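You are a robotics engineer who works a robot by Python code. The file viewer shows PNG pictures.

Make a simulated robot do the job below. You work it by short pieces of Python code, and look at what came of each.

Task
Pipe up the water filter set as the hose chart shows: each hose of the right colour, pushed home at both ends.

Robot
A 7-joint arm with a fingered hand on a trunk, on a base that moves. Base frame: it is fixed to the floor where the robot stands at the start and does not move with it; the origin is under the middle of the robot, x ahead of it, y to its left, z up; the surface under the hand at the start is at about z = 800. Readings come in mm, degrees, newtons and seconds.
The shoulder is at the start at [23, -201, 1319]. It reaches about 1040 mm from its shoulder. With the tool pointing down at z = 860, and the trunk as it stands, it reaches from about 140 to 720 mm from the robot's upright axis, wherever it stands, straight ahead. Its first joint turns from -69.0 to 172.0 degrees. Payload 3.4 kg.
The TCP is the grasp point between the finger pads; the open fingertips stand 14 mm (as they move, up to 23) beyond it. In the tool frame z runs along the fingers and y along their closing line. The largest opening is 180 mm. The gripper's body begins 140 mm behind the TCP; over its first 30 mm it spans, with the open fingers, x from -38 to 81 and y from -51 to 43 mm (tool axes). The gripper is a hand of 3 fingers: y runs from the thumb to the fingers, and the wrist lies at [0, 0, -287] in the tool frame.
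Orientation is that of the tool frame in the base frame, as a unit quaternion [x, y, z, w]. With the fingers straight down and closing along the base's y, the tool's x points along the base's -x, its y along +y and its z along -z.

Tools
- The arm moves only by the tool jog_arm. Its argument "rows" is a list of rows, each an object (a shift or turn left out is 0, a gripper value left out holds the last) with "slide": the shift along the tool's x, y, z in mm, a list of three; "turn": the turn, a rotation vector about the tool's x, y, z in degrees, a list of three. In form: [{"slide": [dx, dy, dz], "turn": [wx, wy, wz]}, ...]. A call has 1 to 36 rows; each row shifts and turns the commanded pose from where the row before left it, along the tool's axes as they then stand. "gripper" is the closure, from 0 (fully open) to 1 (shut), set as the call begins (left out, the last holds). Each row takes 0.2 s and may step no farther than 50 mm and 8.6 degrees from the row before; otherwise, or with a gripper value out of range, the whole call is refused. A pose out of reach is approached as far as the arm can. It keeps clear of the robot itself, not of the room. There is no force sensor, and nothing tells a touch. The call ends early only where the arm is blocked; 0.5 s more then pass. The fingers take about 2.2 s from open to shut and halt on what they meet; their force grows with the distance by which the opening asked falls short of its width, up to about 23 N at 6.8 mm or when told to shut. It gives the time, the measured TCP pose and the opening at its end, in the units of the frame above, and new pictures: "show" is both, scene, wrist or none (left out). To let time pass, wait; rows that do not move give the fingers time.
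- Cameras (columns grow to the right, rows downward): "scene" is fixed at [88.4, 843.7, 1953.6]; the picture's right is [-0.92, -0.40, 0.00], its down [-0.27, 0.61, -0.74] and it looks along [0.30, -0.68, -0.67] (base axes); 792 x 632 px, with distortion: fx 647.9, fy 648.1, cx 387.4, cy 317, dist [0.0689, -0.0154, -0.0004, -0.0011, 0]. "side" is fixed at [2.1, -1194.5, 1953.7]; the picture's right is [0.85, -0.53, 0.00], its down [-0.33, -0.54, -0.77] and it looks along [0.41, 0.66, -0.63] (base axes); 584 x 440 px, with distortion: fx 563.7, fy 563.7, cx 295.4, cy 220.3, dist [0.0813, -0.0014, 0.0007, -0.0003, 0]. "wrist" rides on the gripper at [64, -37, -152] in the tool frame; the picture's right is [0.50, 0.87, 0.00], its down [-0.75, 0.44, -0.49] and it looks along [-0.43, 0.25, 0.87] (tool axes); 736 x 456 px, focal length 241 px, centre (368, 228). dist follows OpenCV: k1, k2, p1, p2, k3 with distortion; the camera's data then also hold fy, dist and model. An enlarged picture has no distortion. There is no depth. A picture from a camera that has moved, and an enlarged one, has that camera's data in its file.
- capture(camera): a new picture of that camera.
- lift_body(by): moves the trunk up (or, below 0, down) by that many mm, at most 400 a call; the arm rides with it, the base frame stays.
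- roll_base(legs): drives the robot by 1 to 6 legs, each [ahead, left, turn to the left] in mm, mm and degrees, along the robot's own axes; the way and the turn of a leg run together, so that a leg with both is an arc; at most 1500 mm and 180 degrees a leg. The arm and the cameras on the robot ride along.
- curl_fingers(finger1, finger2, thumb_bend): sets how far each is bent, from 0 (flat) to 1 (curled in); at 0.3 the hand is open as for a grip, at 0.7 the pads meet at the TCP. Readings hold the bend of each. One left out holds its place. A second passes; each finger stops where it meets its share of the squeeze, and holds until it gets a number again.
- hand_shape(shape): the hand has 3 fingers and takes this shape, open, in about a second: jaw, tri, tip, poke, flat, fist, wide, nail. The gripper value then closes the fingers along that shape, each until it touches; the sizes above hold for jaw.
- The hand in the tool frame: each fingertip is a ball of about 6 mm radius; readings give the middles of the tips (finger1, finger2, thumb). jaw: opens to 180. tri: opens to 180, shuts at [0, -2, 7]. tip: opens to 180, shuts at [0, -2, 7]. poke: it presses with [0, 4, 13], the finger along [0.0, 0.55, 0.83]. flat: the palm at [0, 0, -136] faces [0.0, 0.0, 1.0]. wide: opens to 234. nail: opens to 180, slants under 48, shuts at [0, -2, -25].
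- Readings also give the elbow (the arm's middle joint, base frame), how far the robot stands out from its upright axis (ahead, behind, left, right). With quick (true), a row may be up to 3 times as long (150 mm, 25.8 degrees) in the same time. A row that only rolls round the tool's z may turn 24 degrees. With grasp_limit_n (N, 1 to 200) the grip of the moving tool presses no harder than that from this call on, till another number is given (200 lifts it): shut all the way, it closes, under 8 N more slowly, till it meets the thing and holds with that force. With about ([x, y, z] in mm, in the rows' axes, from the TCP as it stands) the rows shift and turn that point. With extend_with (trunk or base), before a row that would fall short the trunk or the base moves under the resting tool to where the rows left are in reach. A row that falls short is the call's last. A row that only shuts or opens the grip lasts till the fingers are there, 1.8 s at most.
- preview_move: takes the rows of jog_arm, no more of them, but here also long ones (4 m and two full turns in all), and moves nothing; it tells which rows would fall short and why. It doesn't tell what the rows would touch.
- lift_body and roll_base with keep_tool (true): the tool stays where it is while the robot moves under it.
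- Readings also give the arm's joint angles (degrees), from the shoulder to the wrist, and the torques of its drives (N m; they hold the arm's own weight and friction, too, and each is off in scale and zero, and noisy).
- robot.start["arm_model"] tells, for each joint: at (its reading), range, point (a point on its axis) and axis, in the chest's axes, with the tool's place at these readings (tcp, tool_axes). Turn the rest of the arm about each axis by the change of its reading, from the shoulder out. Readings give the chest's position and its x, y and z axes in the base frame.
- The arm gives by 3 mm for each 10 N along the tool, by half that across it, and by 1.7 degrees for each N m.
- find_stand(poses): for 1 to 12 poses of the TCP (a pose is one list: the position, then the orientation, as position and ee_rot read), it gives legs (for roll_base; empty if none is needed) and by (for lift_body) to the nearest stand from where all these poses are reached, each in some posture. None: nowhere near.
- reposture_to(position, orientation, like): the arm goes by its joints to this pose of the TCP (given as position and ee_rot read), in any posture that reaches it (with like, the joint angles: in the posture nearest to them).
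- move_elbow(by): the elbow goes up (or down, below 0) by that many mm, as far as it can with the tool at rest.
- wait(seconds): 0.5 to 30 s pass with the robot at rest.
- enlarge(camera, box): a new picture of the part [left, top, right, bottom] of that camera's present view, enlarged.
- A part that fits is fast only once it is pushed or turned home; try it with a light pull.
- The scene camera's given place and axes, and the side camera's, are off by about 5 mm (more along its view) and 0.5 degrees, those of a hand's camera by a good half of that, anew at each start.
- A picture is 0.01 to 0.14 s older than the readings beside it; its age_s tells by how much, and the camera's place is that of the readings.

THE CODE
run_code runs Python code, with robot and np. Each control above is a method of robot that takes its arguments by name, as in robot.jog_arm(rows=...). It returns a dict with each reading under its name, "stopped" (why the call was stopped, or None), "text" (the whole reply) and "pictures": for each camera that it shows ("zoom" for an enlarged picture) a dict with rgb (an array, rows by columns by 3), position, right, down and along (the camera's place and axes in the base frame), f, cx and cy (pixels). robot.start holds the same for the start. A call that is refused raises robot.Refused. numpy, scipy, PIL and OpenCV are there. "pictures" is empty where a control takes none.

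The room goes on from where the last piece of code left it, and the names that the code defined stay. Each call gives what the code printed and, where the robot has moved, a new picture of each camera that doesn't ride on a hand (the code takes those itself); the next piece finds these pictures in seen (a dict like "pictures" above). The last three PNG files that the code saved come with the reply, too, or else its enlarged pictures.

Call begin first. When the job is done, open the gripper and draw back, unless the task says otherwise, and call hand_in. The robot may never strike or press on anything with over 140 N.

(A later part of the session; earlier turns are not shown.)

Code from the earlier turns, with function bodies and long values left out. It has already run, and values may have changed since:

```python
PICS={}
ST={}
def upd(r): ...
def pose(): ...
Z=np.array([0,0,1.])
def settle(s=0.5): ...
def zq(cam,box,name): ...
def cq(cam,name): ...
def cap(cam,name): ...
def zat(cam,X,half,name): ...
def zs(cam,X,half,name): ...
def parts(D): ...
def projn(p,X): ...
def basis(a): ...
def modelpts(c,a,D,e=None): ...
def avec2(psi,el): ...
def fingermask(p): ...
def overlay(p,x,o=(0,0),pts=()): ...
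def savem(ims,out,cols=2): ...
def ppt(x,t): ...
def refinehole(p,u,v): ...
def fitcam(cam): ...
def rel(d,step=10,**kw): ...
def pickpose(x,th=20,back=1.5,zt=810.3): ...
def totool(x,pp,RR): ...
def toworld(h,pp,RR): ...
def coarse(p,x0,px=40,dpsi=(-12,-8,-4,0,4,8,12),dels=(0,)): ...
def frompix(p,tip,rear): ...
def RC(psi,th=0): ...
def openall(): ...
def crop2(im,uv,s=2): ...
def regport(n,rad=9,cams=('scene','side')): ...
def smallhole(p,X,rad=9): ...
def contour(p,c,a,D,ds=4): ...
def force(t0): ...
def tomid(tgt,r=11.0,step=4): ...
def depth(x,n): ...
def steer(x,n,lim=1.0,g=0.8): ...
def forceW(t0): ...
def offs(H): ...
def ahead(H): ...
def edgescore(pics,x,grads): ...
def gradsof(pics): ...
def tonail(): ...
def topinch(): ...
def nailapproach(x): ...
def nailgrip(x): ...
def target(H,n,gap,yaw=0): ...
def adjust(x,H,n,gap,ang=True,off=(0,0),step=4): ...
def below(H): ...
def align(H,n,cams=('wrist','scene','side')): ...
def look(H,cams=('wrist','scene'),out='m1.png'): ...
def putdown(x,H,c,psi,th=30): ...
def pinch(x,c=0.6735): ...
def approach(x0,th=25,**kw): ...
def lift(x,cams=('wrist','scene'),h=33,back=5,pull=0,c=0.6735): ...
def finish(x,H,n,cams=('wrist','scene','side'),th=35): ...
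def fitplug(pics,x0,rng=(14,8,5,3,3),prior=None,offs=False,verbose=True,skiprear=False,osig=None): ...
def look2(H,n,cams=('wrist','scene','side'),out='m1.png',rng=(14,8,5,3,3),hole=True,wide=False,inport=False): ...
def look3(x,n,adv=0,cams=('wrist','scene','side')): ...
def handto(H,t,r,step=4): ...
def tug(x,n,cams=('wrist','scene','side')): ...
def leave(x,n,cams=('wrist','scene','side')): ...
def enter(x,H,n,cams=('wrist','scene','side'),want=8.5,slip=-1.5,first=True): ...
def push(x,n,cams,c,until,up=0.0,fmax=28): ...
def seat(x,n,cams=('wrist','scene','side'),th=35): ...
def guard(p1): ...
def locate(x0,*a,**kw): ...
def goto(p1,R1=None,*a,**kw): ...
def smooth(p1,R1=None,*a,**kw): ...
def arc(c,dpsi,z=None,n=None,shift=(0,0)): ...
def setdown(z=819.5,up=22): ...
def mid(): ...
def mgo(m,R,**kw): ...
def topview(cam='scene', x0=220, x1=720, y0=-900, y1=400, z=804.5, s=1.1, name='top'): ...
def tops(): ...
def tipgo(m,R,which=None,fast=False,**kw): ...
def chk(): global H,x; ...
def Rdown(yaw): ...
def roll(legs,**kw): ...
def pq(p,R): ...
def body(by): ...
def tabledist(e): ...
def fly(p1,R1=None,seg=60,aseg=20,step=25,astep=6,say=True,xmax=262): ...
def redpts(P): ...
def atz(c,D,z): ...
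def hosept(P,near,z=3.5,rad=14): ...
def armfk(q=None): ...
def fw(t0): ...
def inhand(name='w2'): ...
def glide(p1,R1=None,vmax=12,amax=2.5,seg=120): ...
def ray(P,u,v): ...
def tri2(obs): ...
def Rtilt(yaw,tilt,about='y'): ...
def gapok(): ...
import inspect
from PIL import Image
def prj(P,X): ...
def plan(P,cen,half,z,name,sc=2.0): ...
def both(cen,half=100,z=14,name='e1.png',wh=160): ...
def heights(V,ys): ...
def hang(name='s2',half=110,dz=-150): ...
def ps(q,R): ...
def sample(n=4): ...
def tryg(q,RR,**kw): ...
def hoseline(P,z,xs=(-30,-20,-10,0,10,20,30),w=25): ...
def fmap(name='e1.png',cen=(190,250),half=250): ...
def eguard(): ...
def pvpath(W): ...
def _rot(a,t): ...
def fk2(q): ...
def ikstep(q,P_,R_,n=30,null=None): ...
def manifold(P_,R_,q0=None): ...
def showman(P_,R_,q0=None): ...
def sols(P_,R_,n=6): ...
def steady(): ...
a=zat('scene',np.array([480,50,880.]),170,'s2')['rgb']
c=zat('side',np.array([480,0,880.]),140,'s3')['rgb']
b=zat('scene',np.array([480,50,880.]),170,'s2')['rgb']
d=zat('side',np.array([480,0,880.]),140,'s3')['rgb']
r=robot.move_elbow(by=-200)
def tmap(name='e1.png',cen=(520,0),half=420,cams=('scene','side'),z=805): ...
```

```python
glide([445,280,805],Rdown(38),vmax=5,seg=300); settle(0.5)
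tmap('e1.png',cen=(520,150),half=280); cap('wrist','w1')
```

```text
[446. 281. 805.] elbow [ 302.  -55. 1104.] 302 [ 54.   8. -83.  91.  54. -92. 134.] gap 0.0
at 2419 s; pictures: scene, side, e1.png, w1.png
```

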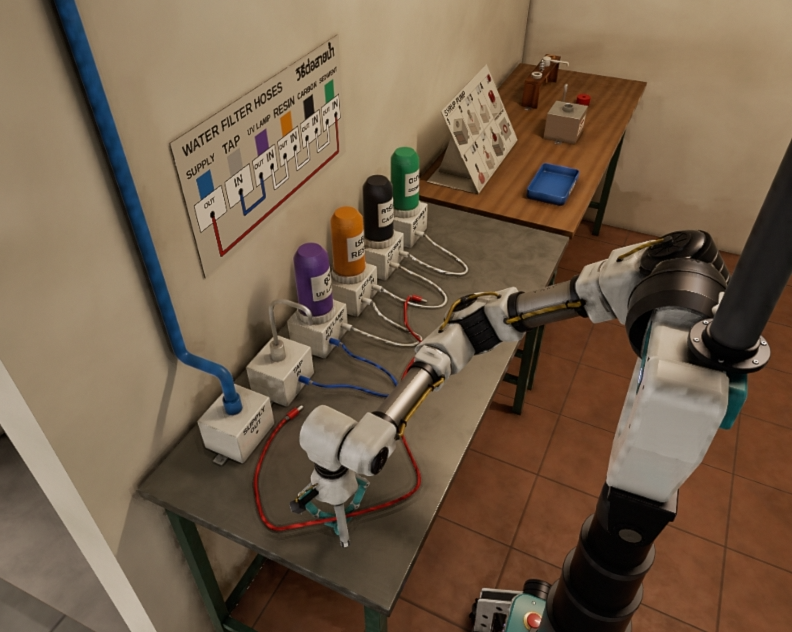

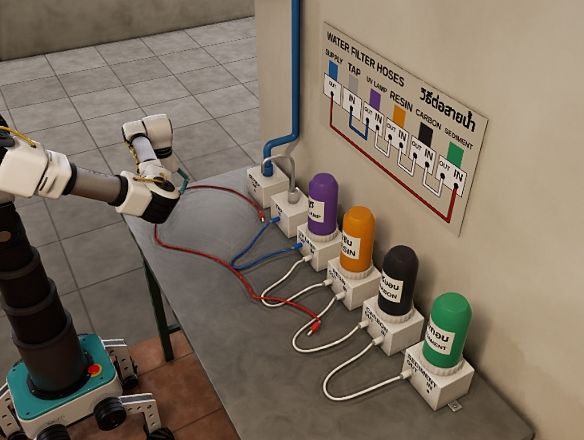

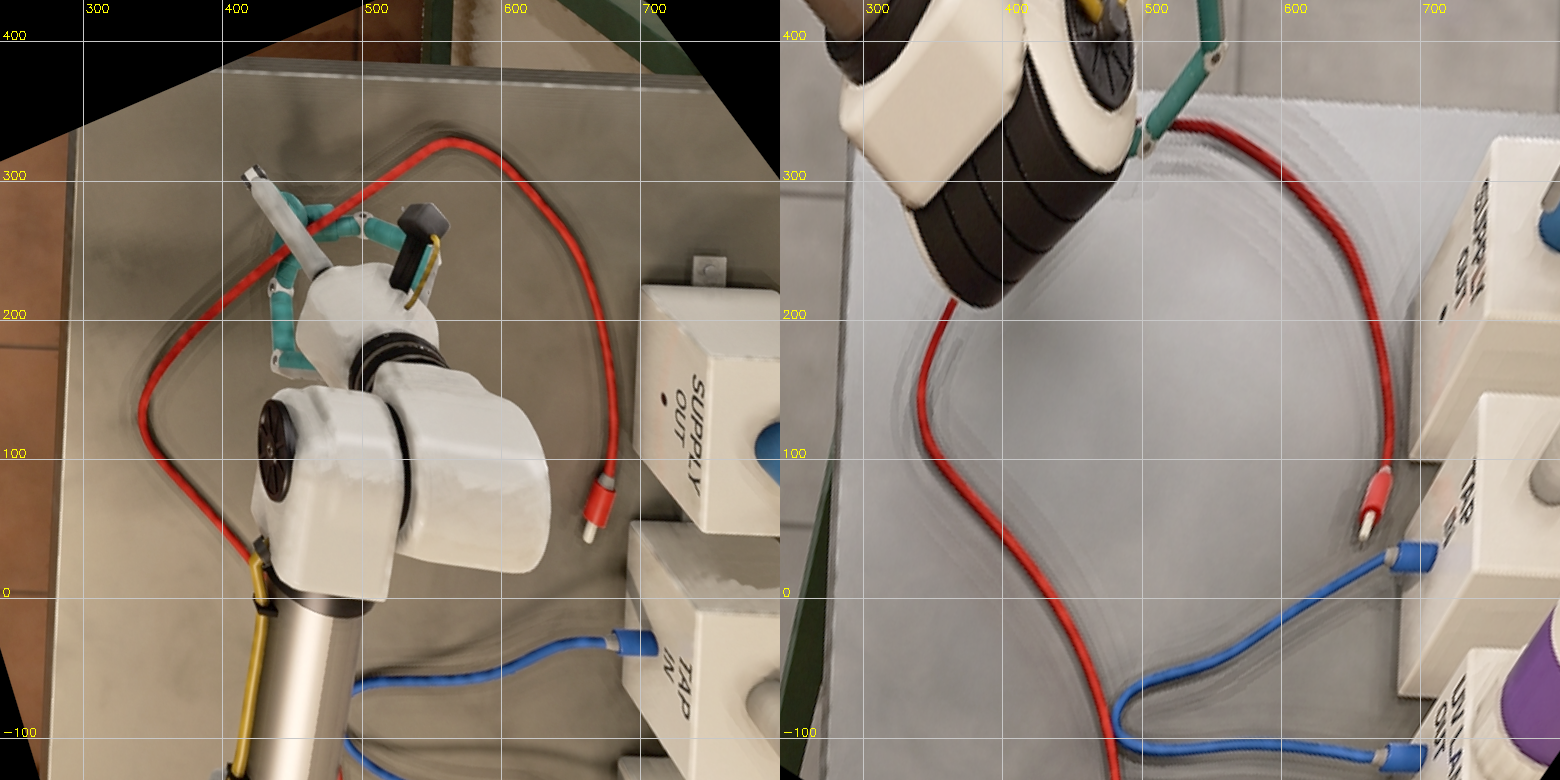

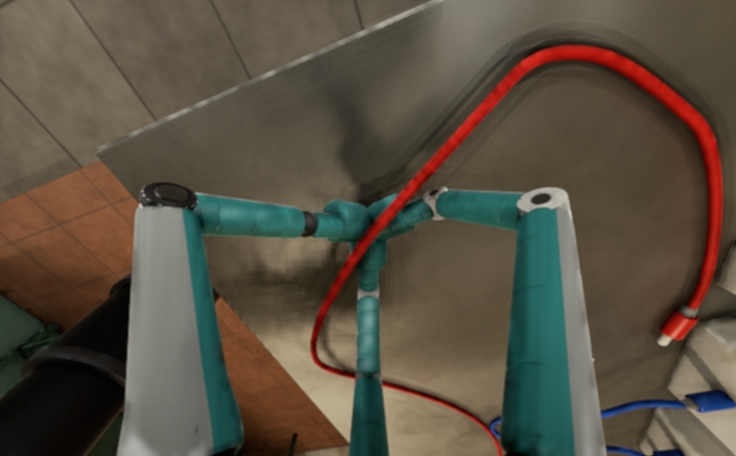

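```python
glide([450,250,920],Rdown(50),vmax=8,seg=300); glide([400,130,960],Rdown(75),vmax=8,seg=300); settle(1.0)
tmap('e1.png',cen=(520,-50),half=430)
```

```text
[450. 249. 920.] elbow [ 328.  -95. 1155.] 353 [  62.   14.  -78.  104.   64. -101.  127.] gap 0.0
[400. 130. 960.] elbow [ 303. -220. 1200.] 398 [  67.   33.  -79.  126.   73. -100.  106.] gap 0.0
at 2430 s; pictures: scene, side, e1.png
```

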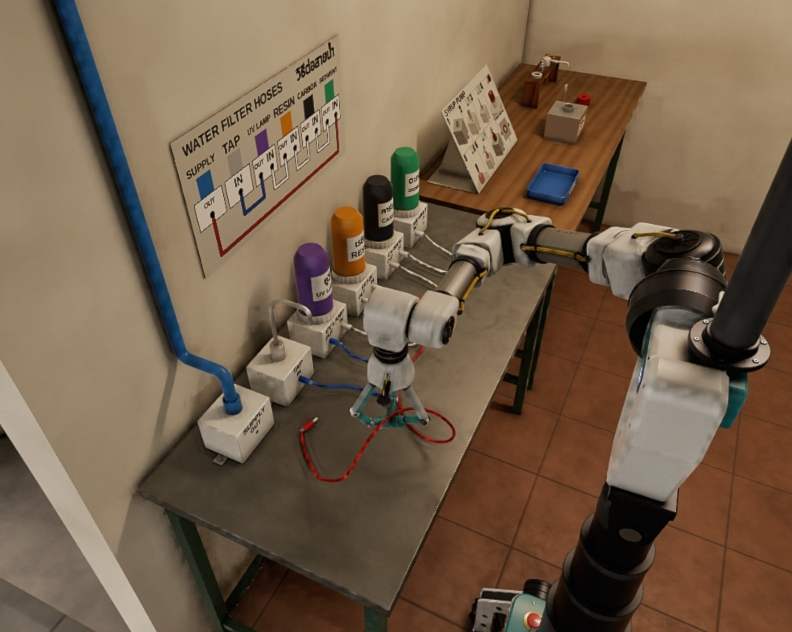

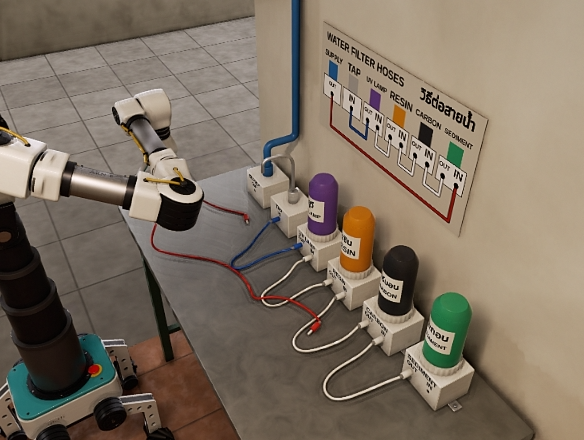

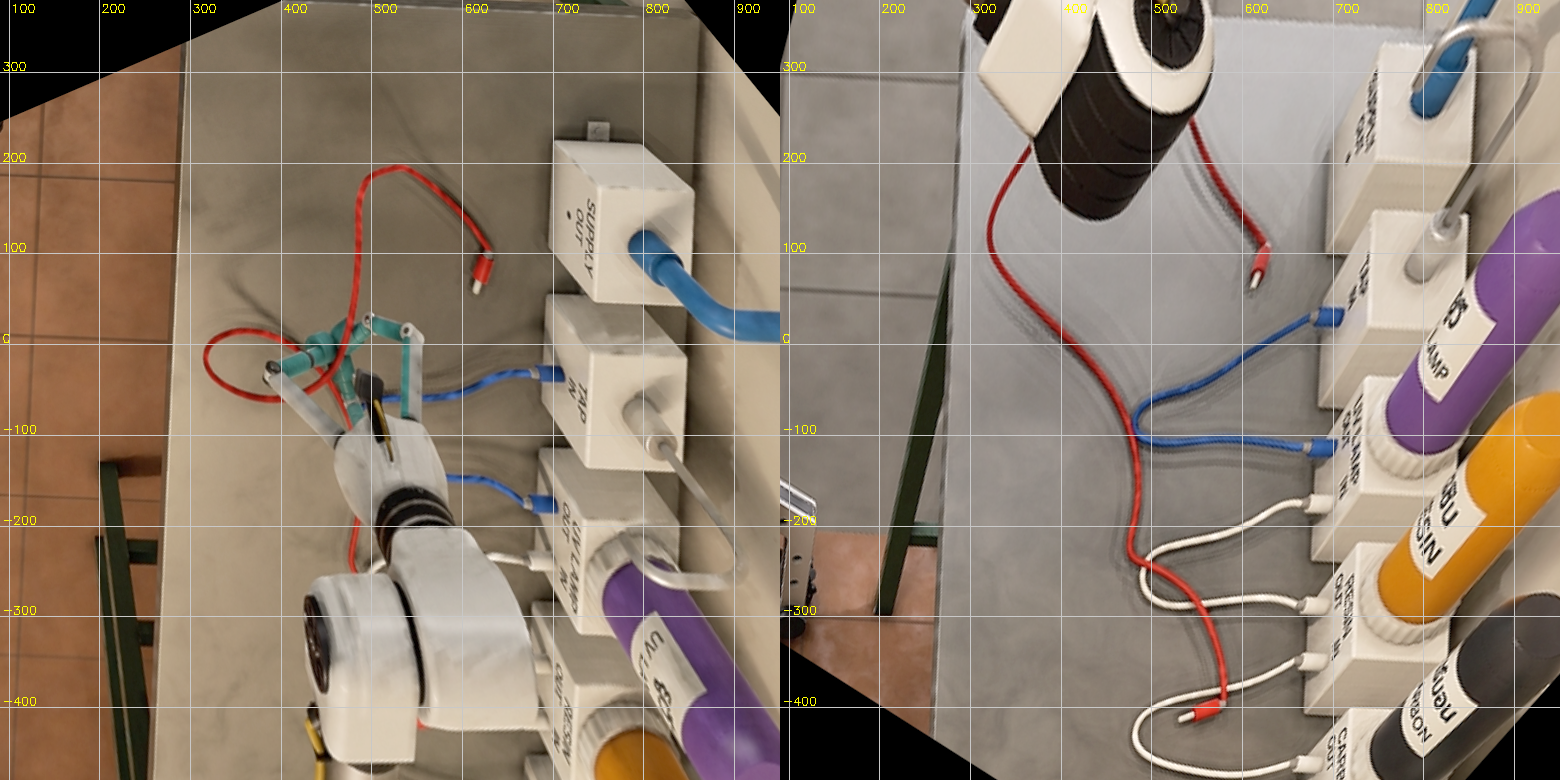

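```python
glide([460,100,1100],Rtilt(72,-8,'x'),vmax=10,seg=300); glide([510,-60,1260],Rtilt(70,-22,'x'),vmax=10,seg=300); steady()
r=robot.move_elbow(by=-200); upd(r); print(ST['elbow'],ST['joint angles'],tabledist(ST['elbow']))
for leg in ([0,-130,0],[0,-130,0],[0,-110,0]):
    roll([leg],keep_tool=True); amp=sample(2); assert amp<4
print(ST['elbow'],ST['joint angles'])
W=[([520,-250,1450],Rtilt(70,-28,'x')),([540,-400,1610],Rtilt(70,-35,'x')),([590,-760,1610],Rtilt(62,-38,'x')),([590,-760,1550],Rtilt(62,-36,'x')),([540,-500,1380],Rtilt(65,-25,'x')),([420,-100,1220],Rtilt(65,-10,'x')),([520,-130,820],Rdown(55))]
print(pvpath(W))
```

```text
[ 459.  100. 1101.] elbow [ 320. -231. 1332.] 530 [  90.   36.  -81.  125.   87. -100.  107.] gap 0.0
[ 509.  -60. 1259.] elbow [ 236. -325. 1415.] 614 [ 109.   53.  -82.  125.   90. -104.   91.] gap 0.0
[265.4, -308.7, 1353.7] [91.2, 49.3, -61.7, 125.3, 83.9, -115.4, 90.9] 551.7011162561085
base [-37.0, 31.8, 0.9] stopped None tcp [510.0, -57.5, 1259.5]
2450.2 [509.4, -58.1, 1258.7] [-30.1, 25.2, 1329.7] [-37.0, 31.4, 0.9] 32.8 120.6
2450.7 [509.4, -58.1, 1258.7] [-28.9, 26.7, 1328.7] [-37.0, 31.5, 1.0] 32.8 120.6
base [-35.3, -94.3, 0.6] stopped None tcp [510.2, -56.3, 1258.3]
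2454.6 [510.1, -58.1, 1258.9] [-27.0, -100.8, 1330.3] [-35.3, -94.4, 0.6] 14.7 109.7
2455.1 [510.1, -58.3, 1258.9] [-27.0, -101.0, 1330.3] [-35.3, -94.4, 0.6] 14.7 109.6
base [-32.4, -206.5, 1.0] stopped None tcp [510.3, -55.0, 1259.8]
2458.6 [510.4, -58.0, 1258.5] [-25.3, -209.7, 1330.7] [-32.5, -203.2, 1.0] -0.7 95.1
2459.1 [508.8, -56.7, 1258.7] [-25.6, -209.9, 1330.4] [-32.5, -202.9, 1.1] -0.8 95.0
[370.6, -366.3, 1412.1] [101.4, -0.8, -74.9, 95.0, 81.7, -113.7, 113.1]
(20, 'every row is in reach\nfingertips at the last pose, as now bent (base frame): [[527.0, -128.0, 846.0], [522.0, -135.0, 846.0], [519.0, -127.0, 847.0]]')
at 2459 s; pictures: scene, side
```

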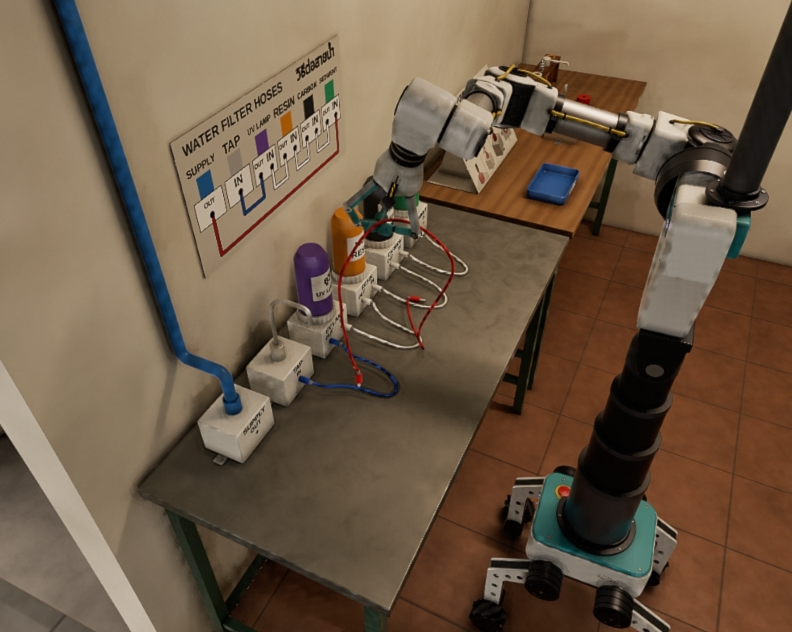

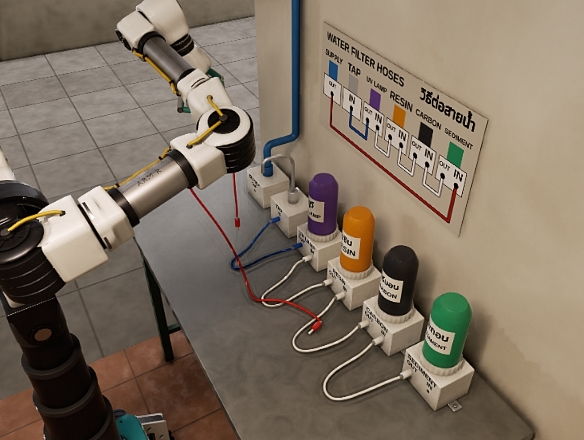

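```python
glide([530,-250,1450],Rtilt(70,-28,'x'),vmax=10,seg=300); glide([570,-400,1630],Rtilt(70,-35,'x'),vmax=10,seg=300); steady(); settle(1)
a=zat('scene',np.array([520,-400,950.]),130,'s2')['rgb']
glide([595,-765,1625],Rtilt(62,-38,'x'),vmax=10,seg=200); steady(); settle(1.5)
b=zat('scene',np.array([520,-650,900.]),110,'s2')['rgb']; Image.fromarray(np.hstack([a,b])).save('e1.png'); zs('side',np.array([560,-700,900.]),130,'s3')
```

```text
[ 531. -248. 1451.] elbow [ 253. -516. 1595.] 793 [ 136.   22.  -92.   97.  106. -102.   93.] gap 0.0
[ 568. -400. 1629.] elbow [ 199. -535. 1631.] 831 [ 147.   24.  -96.   71.  100. -108.   63.] gap 0.0
[ 593. -766. 1628.] elbow [ 187. -626. 1585.] 785 [ 145.   40. -104.   48.   84. -101.   28.] gap 0.0
at 2492 s; pictures: scene, side, e1.png, s3.png
```

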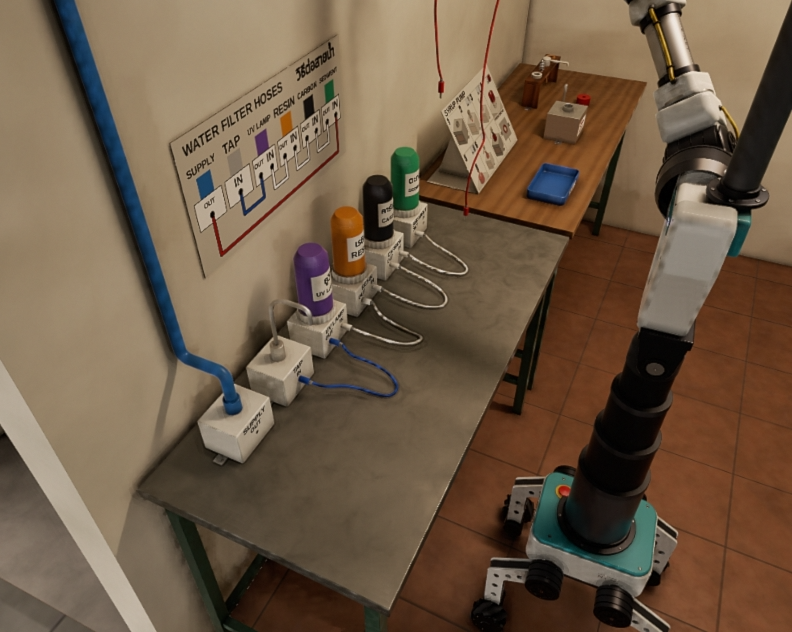

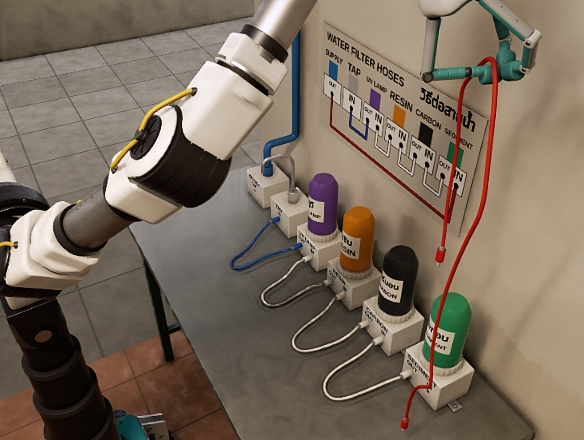

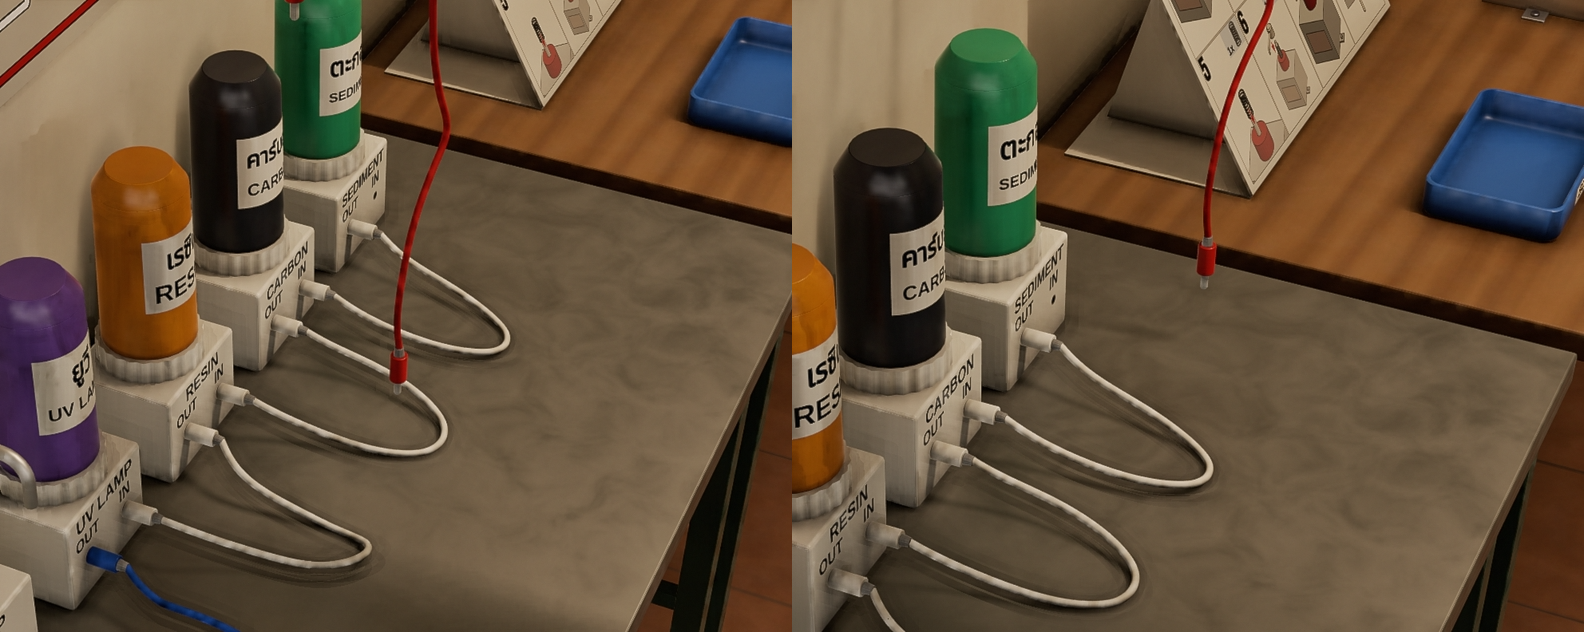

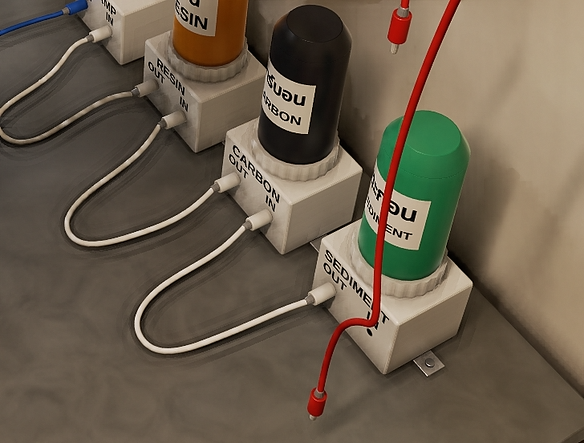

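```python
p,R=pose(); T=tri2([(PICS['s2'],411,289),(PICS['s3'],312,420)]); print(T,T-p)
dz=T[2]-801; q=p+np.array([575-T[0],-762-T[1],0]); q[0]=min(q[0],625)
tryg(q+Z*(-dz+15),Rtilt(58,-38,'x'),vmax=6); settle(1.0); p,R=pose()
glide(p+[0,0,-22],R,vmax=4); glide(p+[-50,15,-70],Rtilt(58,-35,'x'),vmax=6); steady()
a=zat('scene',np.array([520,-650,900.]),110,'s2')['rgb']
glide(p+[-70,120,-170],Rtilt(60,-28,'x'),vmax=8); steady()
b=zat('scene',np.array([520,-650,900.]),110,'s2')['rgb']; Image.fromarray(np.hstack([a,b])).save('e1.png'); zs('side',np.array([560,-700,900.]),130,'s3')
```

```text
[ 540.03 -761.33  849.75] [ -53.47    4.67 -778.15]
[ 626. -765. 1593.] elbow [ 204. -629. 1570.] 770 [ 141.   40. -104.   50.   82.  -98.   33.] gap 0.0
[ 626. -766. 1571.] elbow [ 195. -652. 1560.] 760 [ 141.   44. -106.   58.   83.  -97.   37.] gap 0.0
[ 576. -753. 1521.] elbow [ 152. -702. 1526.] 730 [ 144.   55. -106.   78.   84. -102.   47.] gap 0.0
[ 557. -649. 1423.] elbow [ 152. -719. 1496.] 701 [ 139.   59. -105.   98.   92. -103.   64.] gap 0.0
at 2513 s; pictures: scene, side, e1.png, s3.png
```

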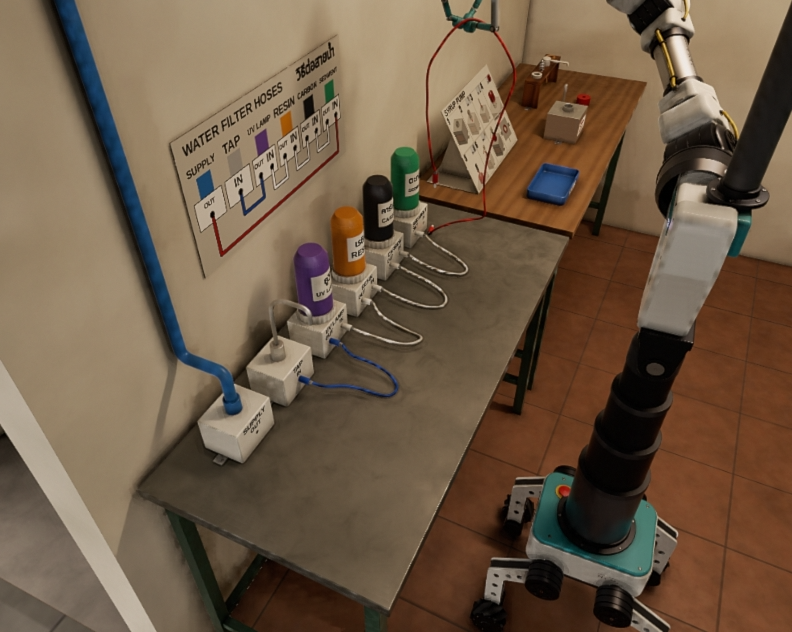

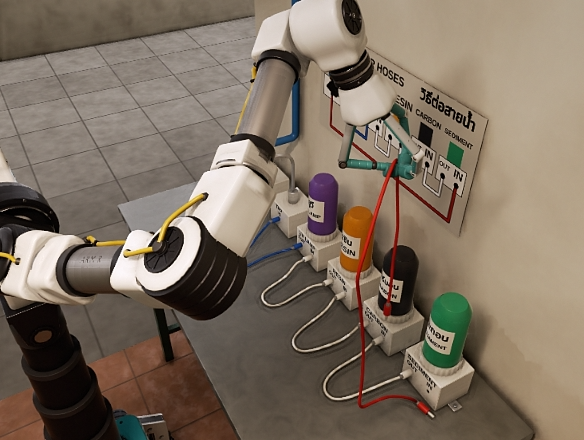

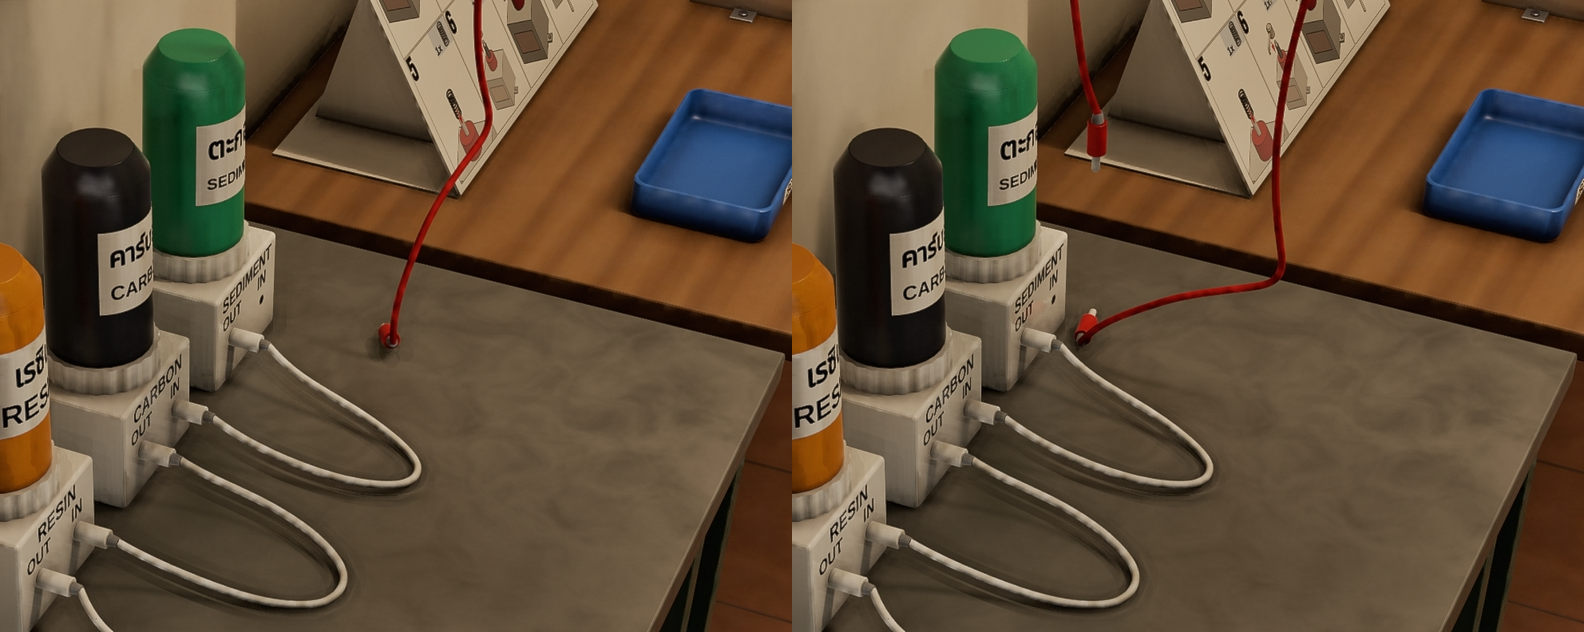

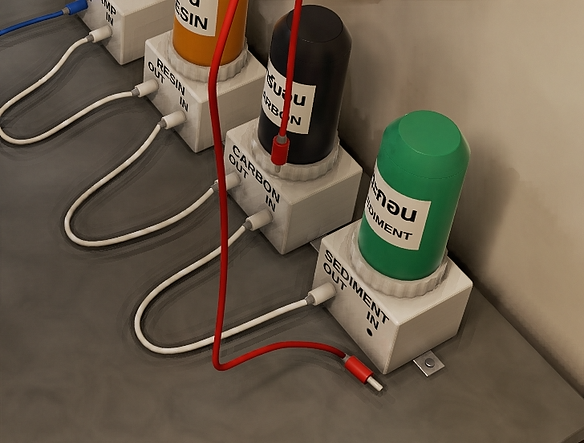

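```python
glide([470,-520,1370],Rtilt(62,-22,'x'),vmax=8,seg=300); steady()
a=zat('scene',np.array([520,-600,900.]),110,'s2')['rgb']; c=zat('side',np.array([520,-650,880.]),130,'s3')['rgb']
glide([440,-330,1300],Rtilt(62,-16,'x'),vmax=8,seg=300); steady()
b=zat('scene',np.array([520,-600,900.]),110,'s2')['rgb']; d=zat('side',np.array([520,-650,880.]),130,'s3')['rgb']
Image.fromarray(np.hstack([a,b])).save('e1.png'); Image.fromarray(np.hstack([c,d])).save('e2.png')
```

```text
[ 469. -519. 1369.] elbow [ 148. -724. 1502.] 707 [ 141.   59. -102.  120.  105. -104.   86.] gap 0.0
[ 439. -331. 1302.] elbow [ 225. -624. 1557.] 755 [ 136.   39. -100.  123.  115.  -94.  109.] gap 0.0
at 2533 s; pictures: scene, side, e1.png, e2.png
```

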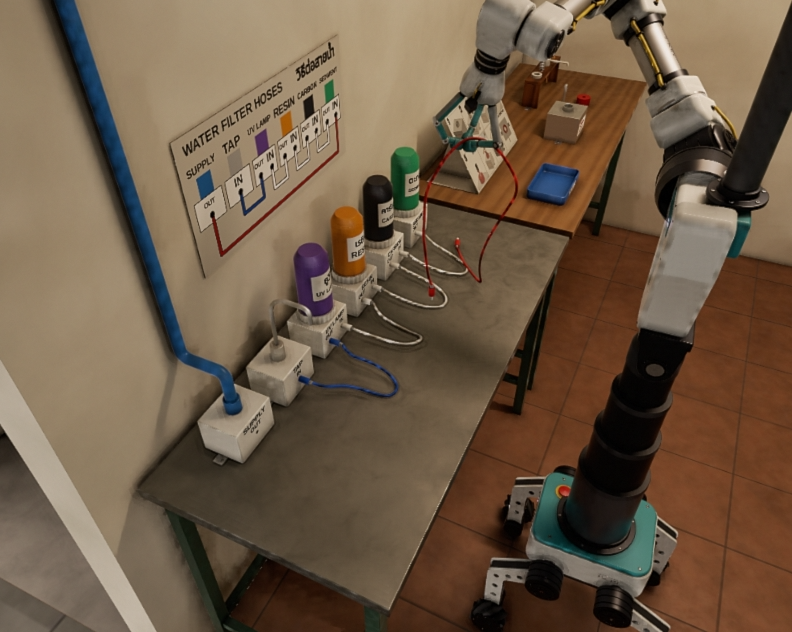

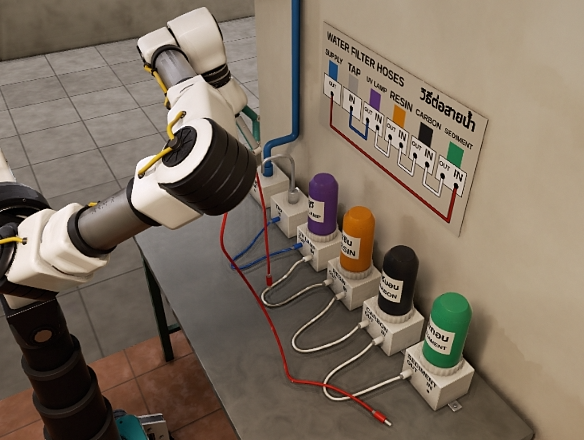

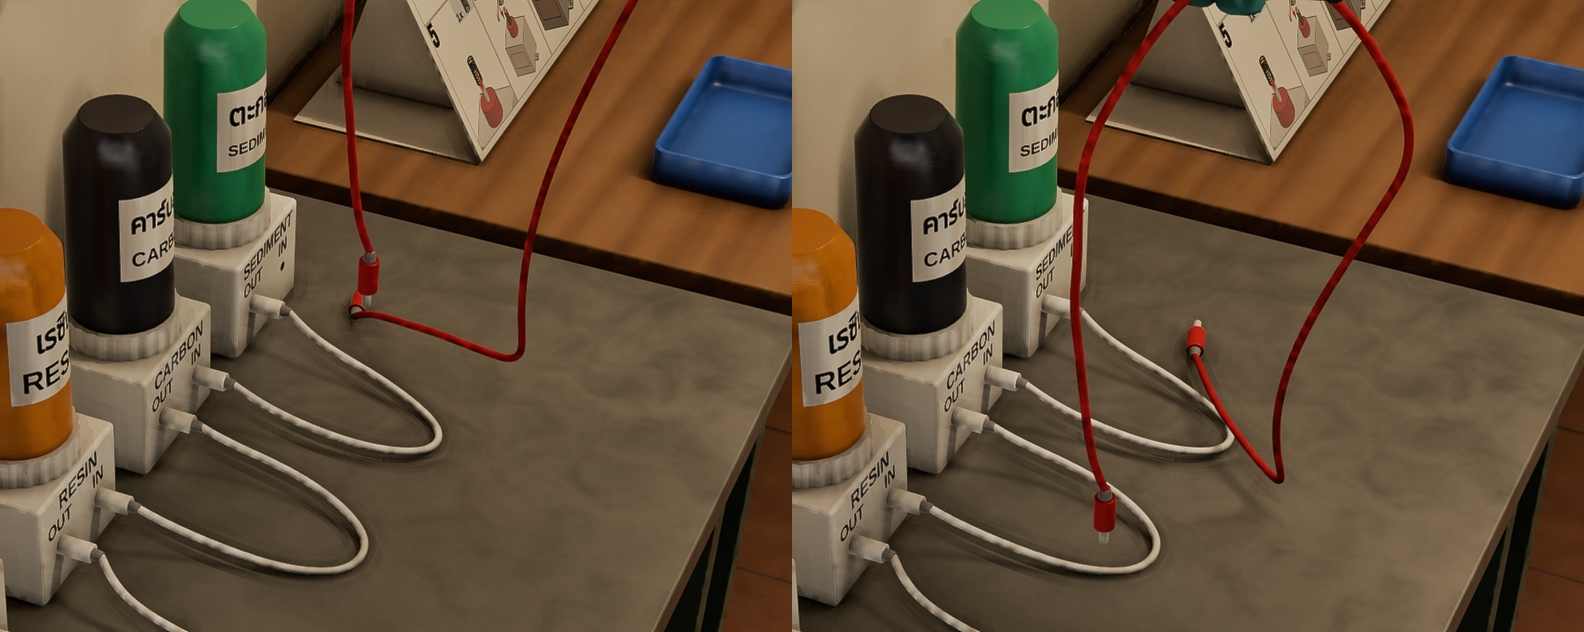

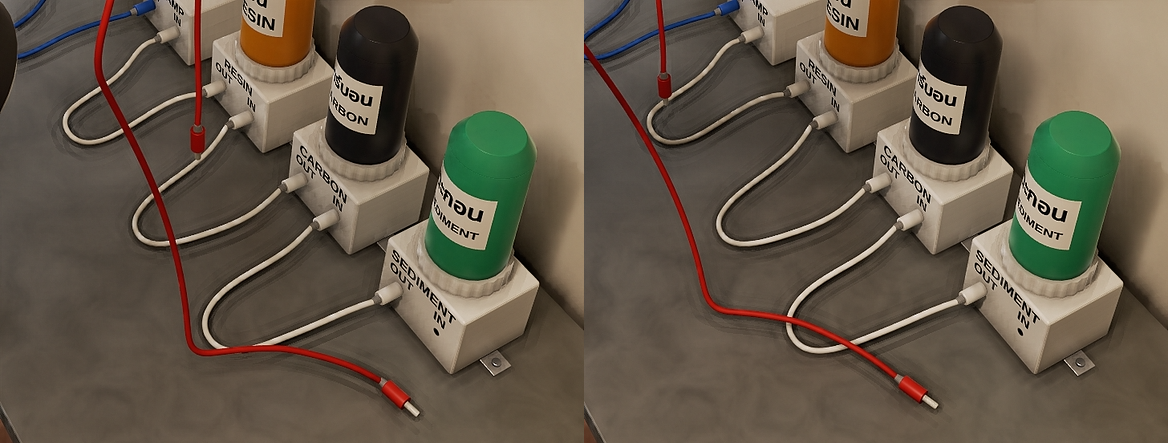

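```python
glide([490,-270,1210],Rtilt(58,-12,'x'),vmax=7,seg=300); settle(0.5)
a=zat('scene',np.array([520,-400,900.]),150,'s2')['rgb']; c=zat('side',np.array([520,-480,880.]),170,'s3')['rgb']
glide([470,-190,1080],Rtilt(58,-8,'x'),vmax=7,seg=300); settle(0.5)
b=zat('scene',np.array([520,-400,900.]),150,'s2')['rgb']; d=zat('side',np.array([520,-480,880.]),170,'s3')['rgb']
Image.fromarray(np.hstack([a,b])).save('e1.png'); Image.fromarray(np.hstack([c,d])).save('e2.png')
```

```text
[ 489. -269. 1211.] elbow [ 288. -570. 1527.] 725 [ 126.   30. -105.  117.  107.  -85.  114.] gap 0.0
[ 471. -189. 1081.] elbow [ 338. -508. 1471.] 669 [ 114.   20. -110.  117.   98.  -74.  125.] gap 0.0
at 2548 s; pictures: scene, side, e1.png, e2.png
```

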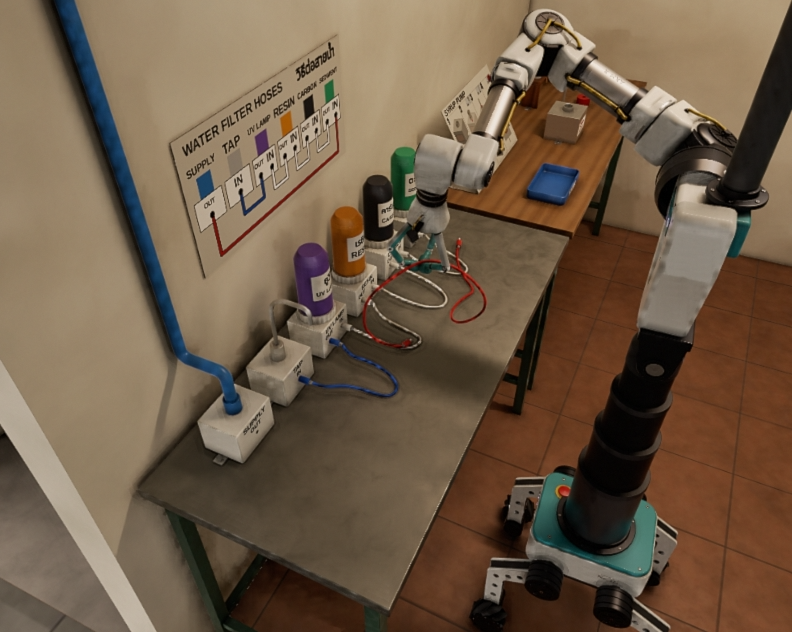

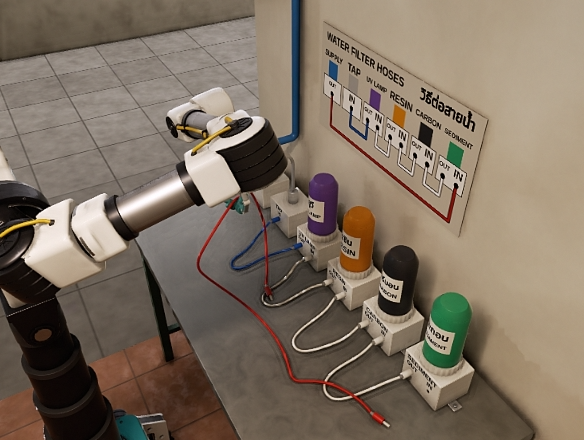

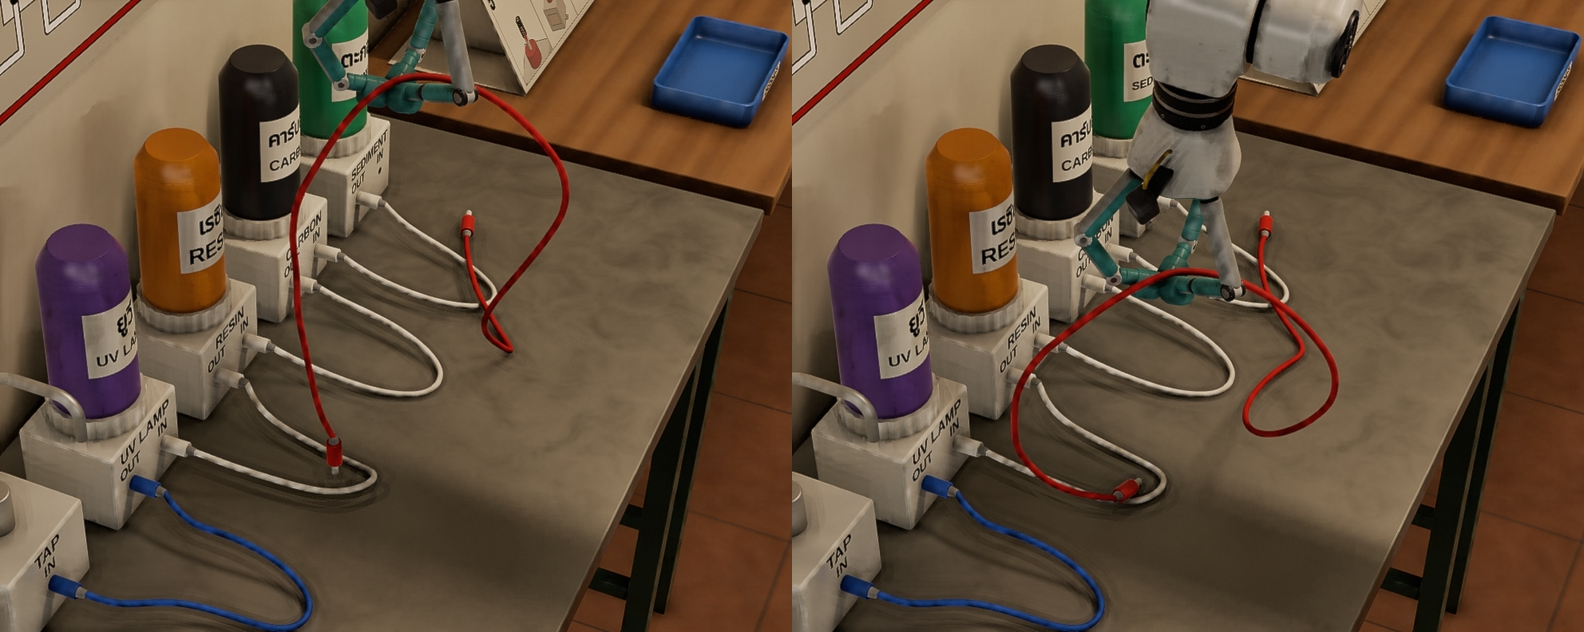

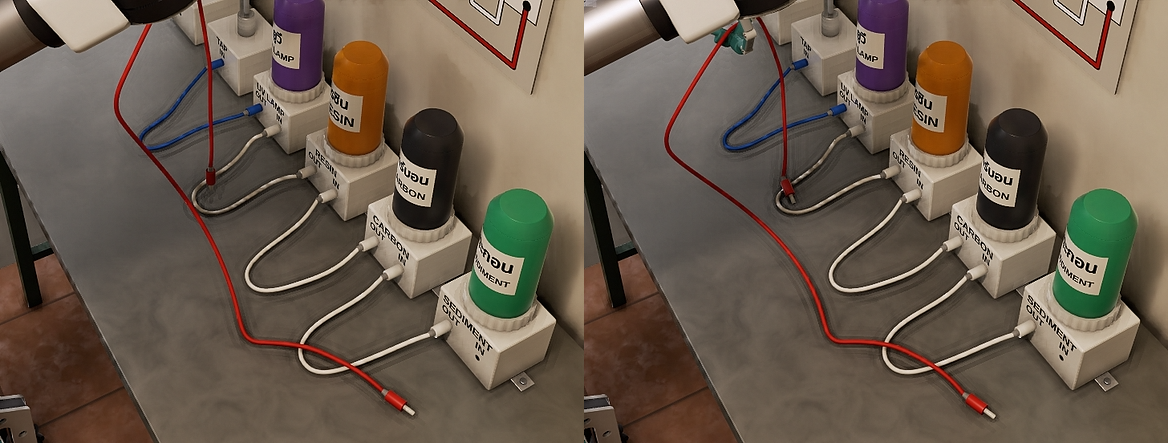

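```python
glide([475,-80,950],Rtilt(55,-4,'x'),vmax=7,seg=300); settle(0.5); tmap('e2.png',cen=(520,-330),half=470)
glide([480,-15,860],Rdown(50),vmax=6,seg=300); settle(0.5); tmap('e1.png',cen=(520,-330),half=470)
```

```text
[475. -79. 949.] elbow [ 375. -397. 1382.] 580 [  99.    4. -115.   99.   92.  -67.  130.] gap 0.0
[480. -15. 860.] elbow [ 370. -334. 1307.] 505 [  88.   -6. -116.   82.   91.  -64.  129.] gap 0.0
at 2562 s; pictures: scene, side, e2.png, e1.png
```

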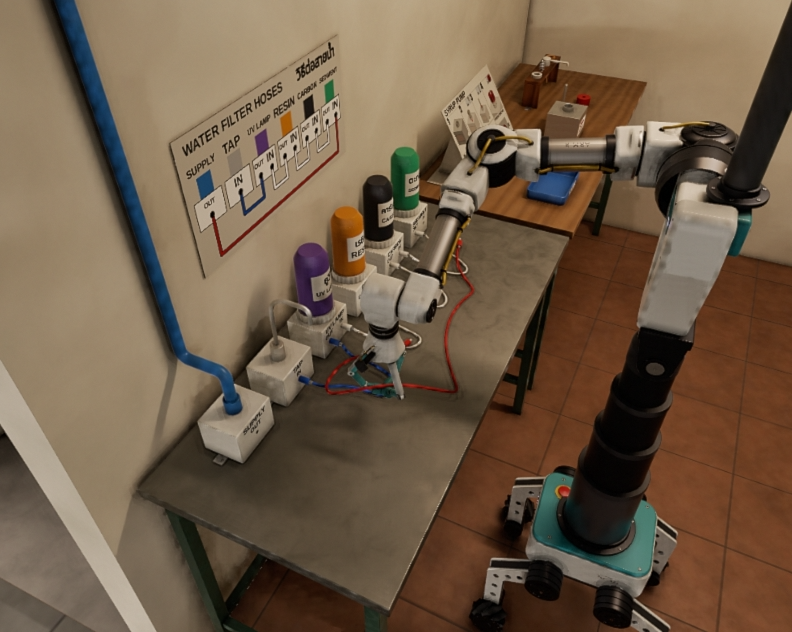

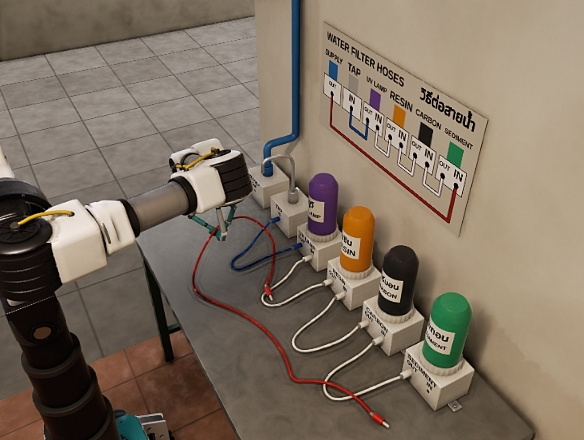

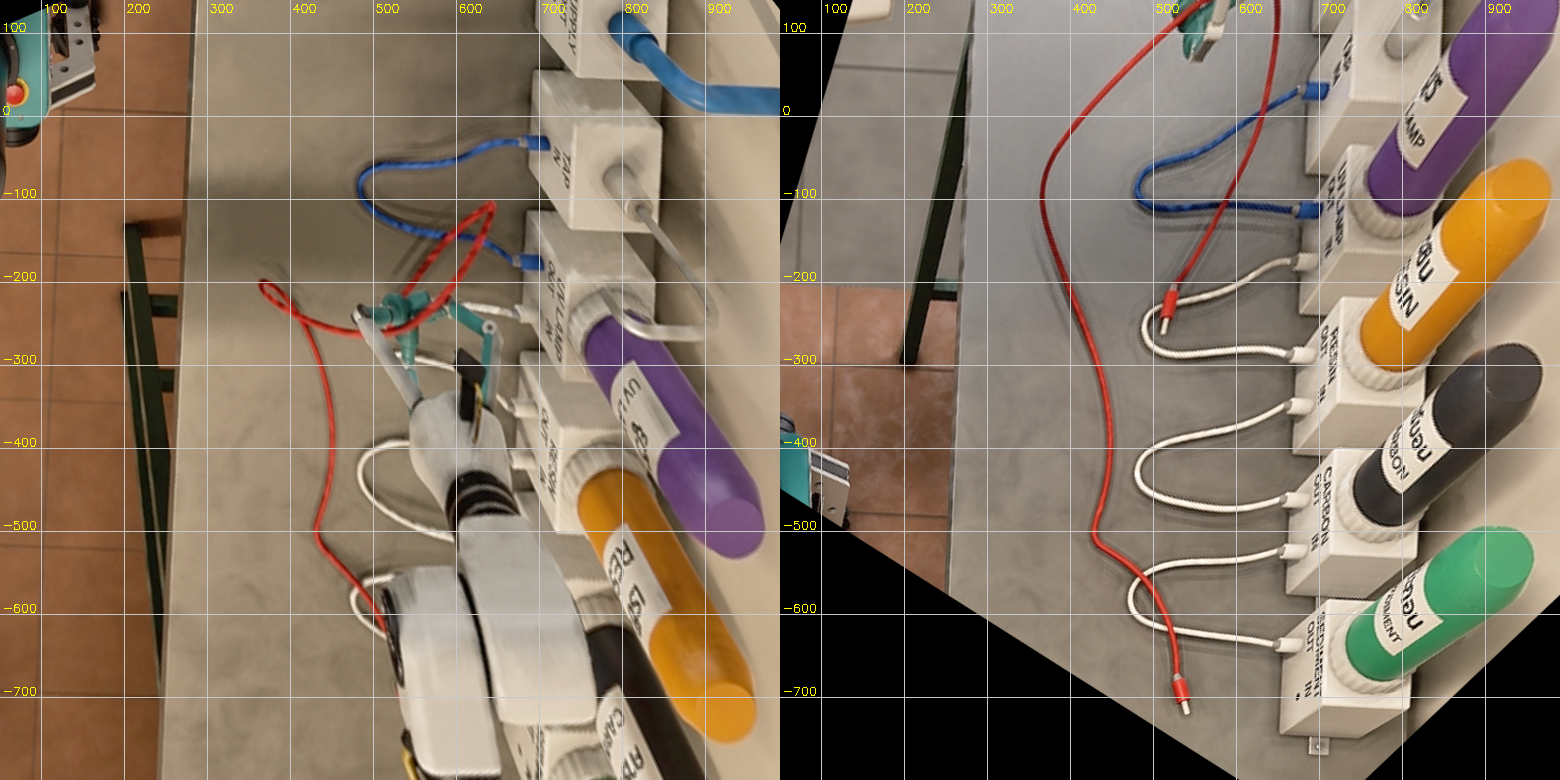

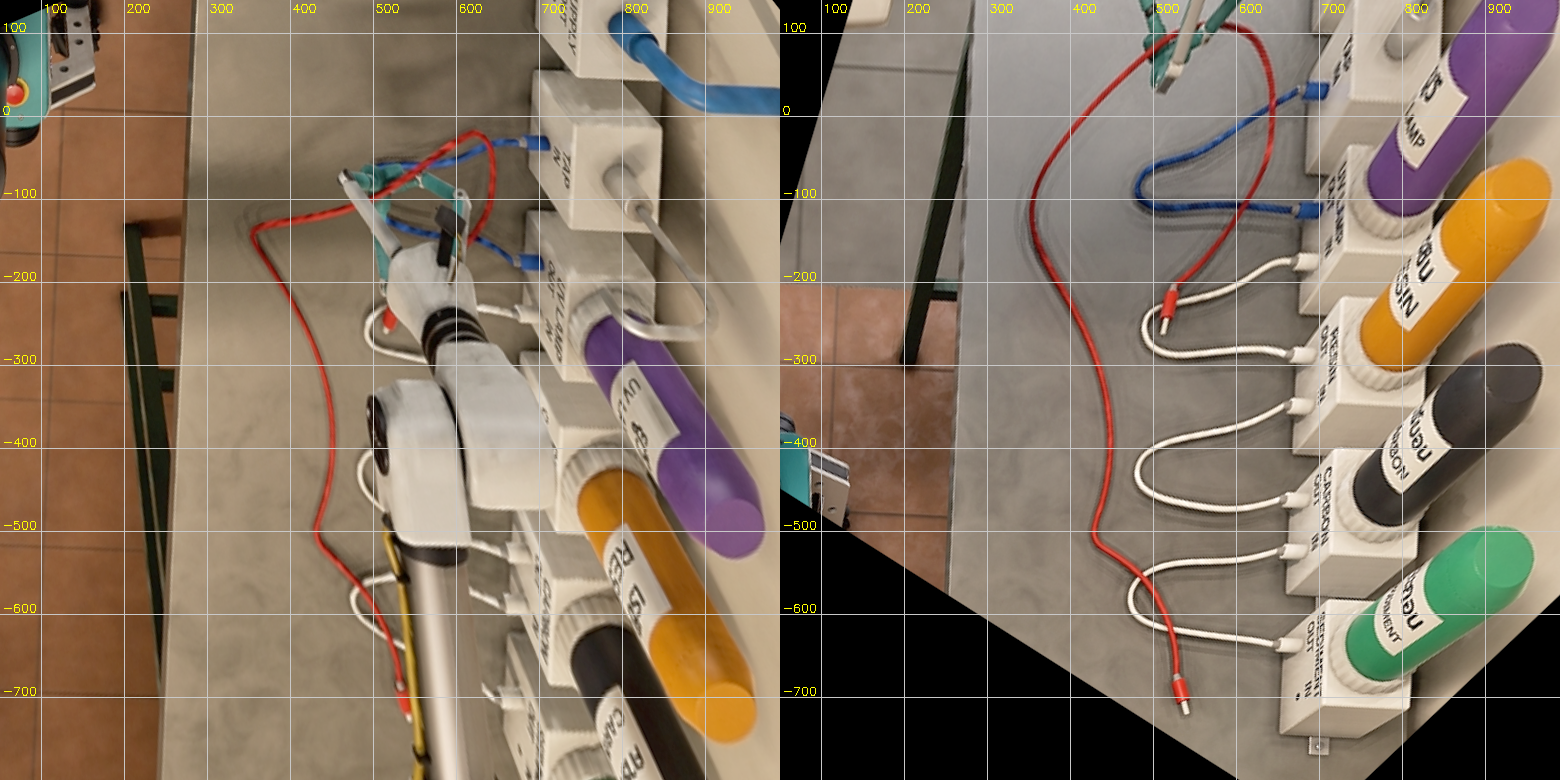

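```python
glide([478,12,800],Rdown(45),vmax=5,seg=300); settle(1.0); tmap('e2.png',cen=(520,-330),half=470); cap('wrist','w0')
settle(15.0); tmap('e1.png',cen=(520,-330),half=470); cap('wrist','w1')
Image.fromarray(np.hstack([PICS['w0']['rgb'],PICS['w1']['rgb']])).save('e3.png')
Image.open('e2.png').save('e2.png'); Image.open('e1.png').save('e1.png')
```

```text
[478.  12. 801.] elbow [ 355. -290. 1258.] 456 [  81.  -12. -119.   70.   90.  -62.  130.] gap 0.0
at 2582 s; pictures: scene, side, e3.png, e2.png, e1.png
```

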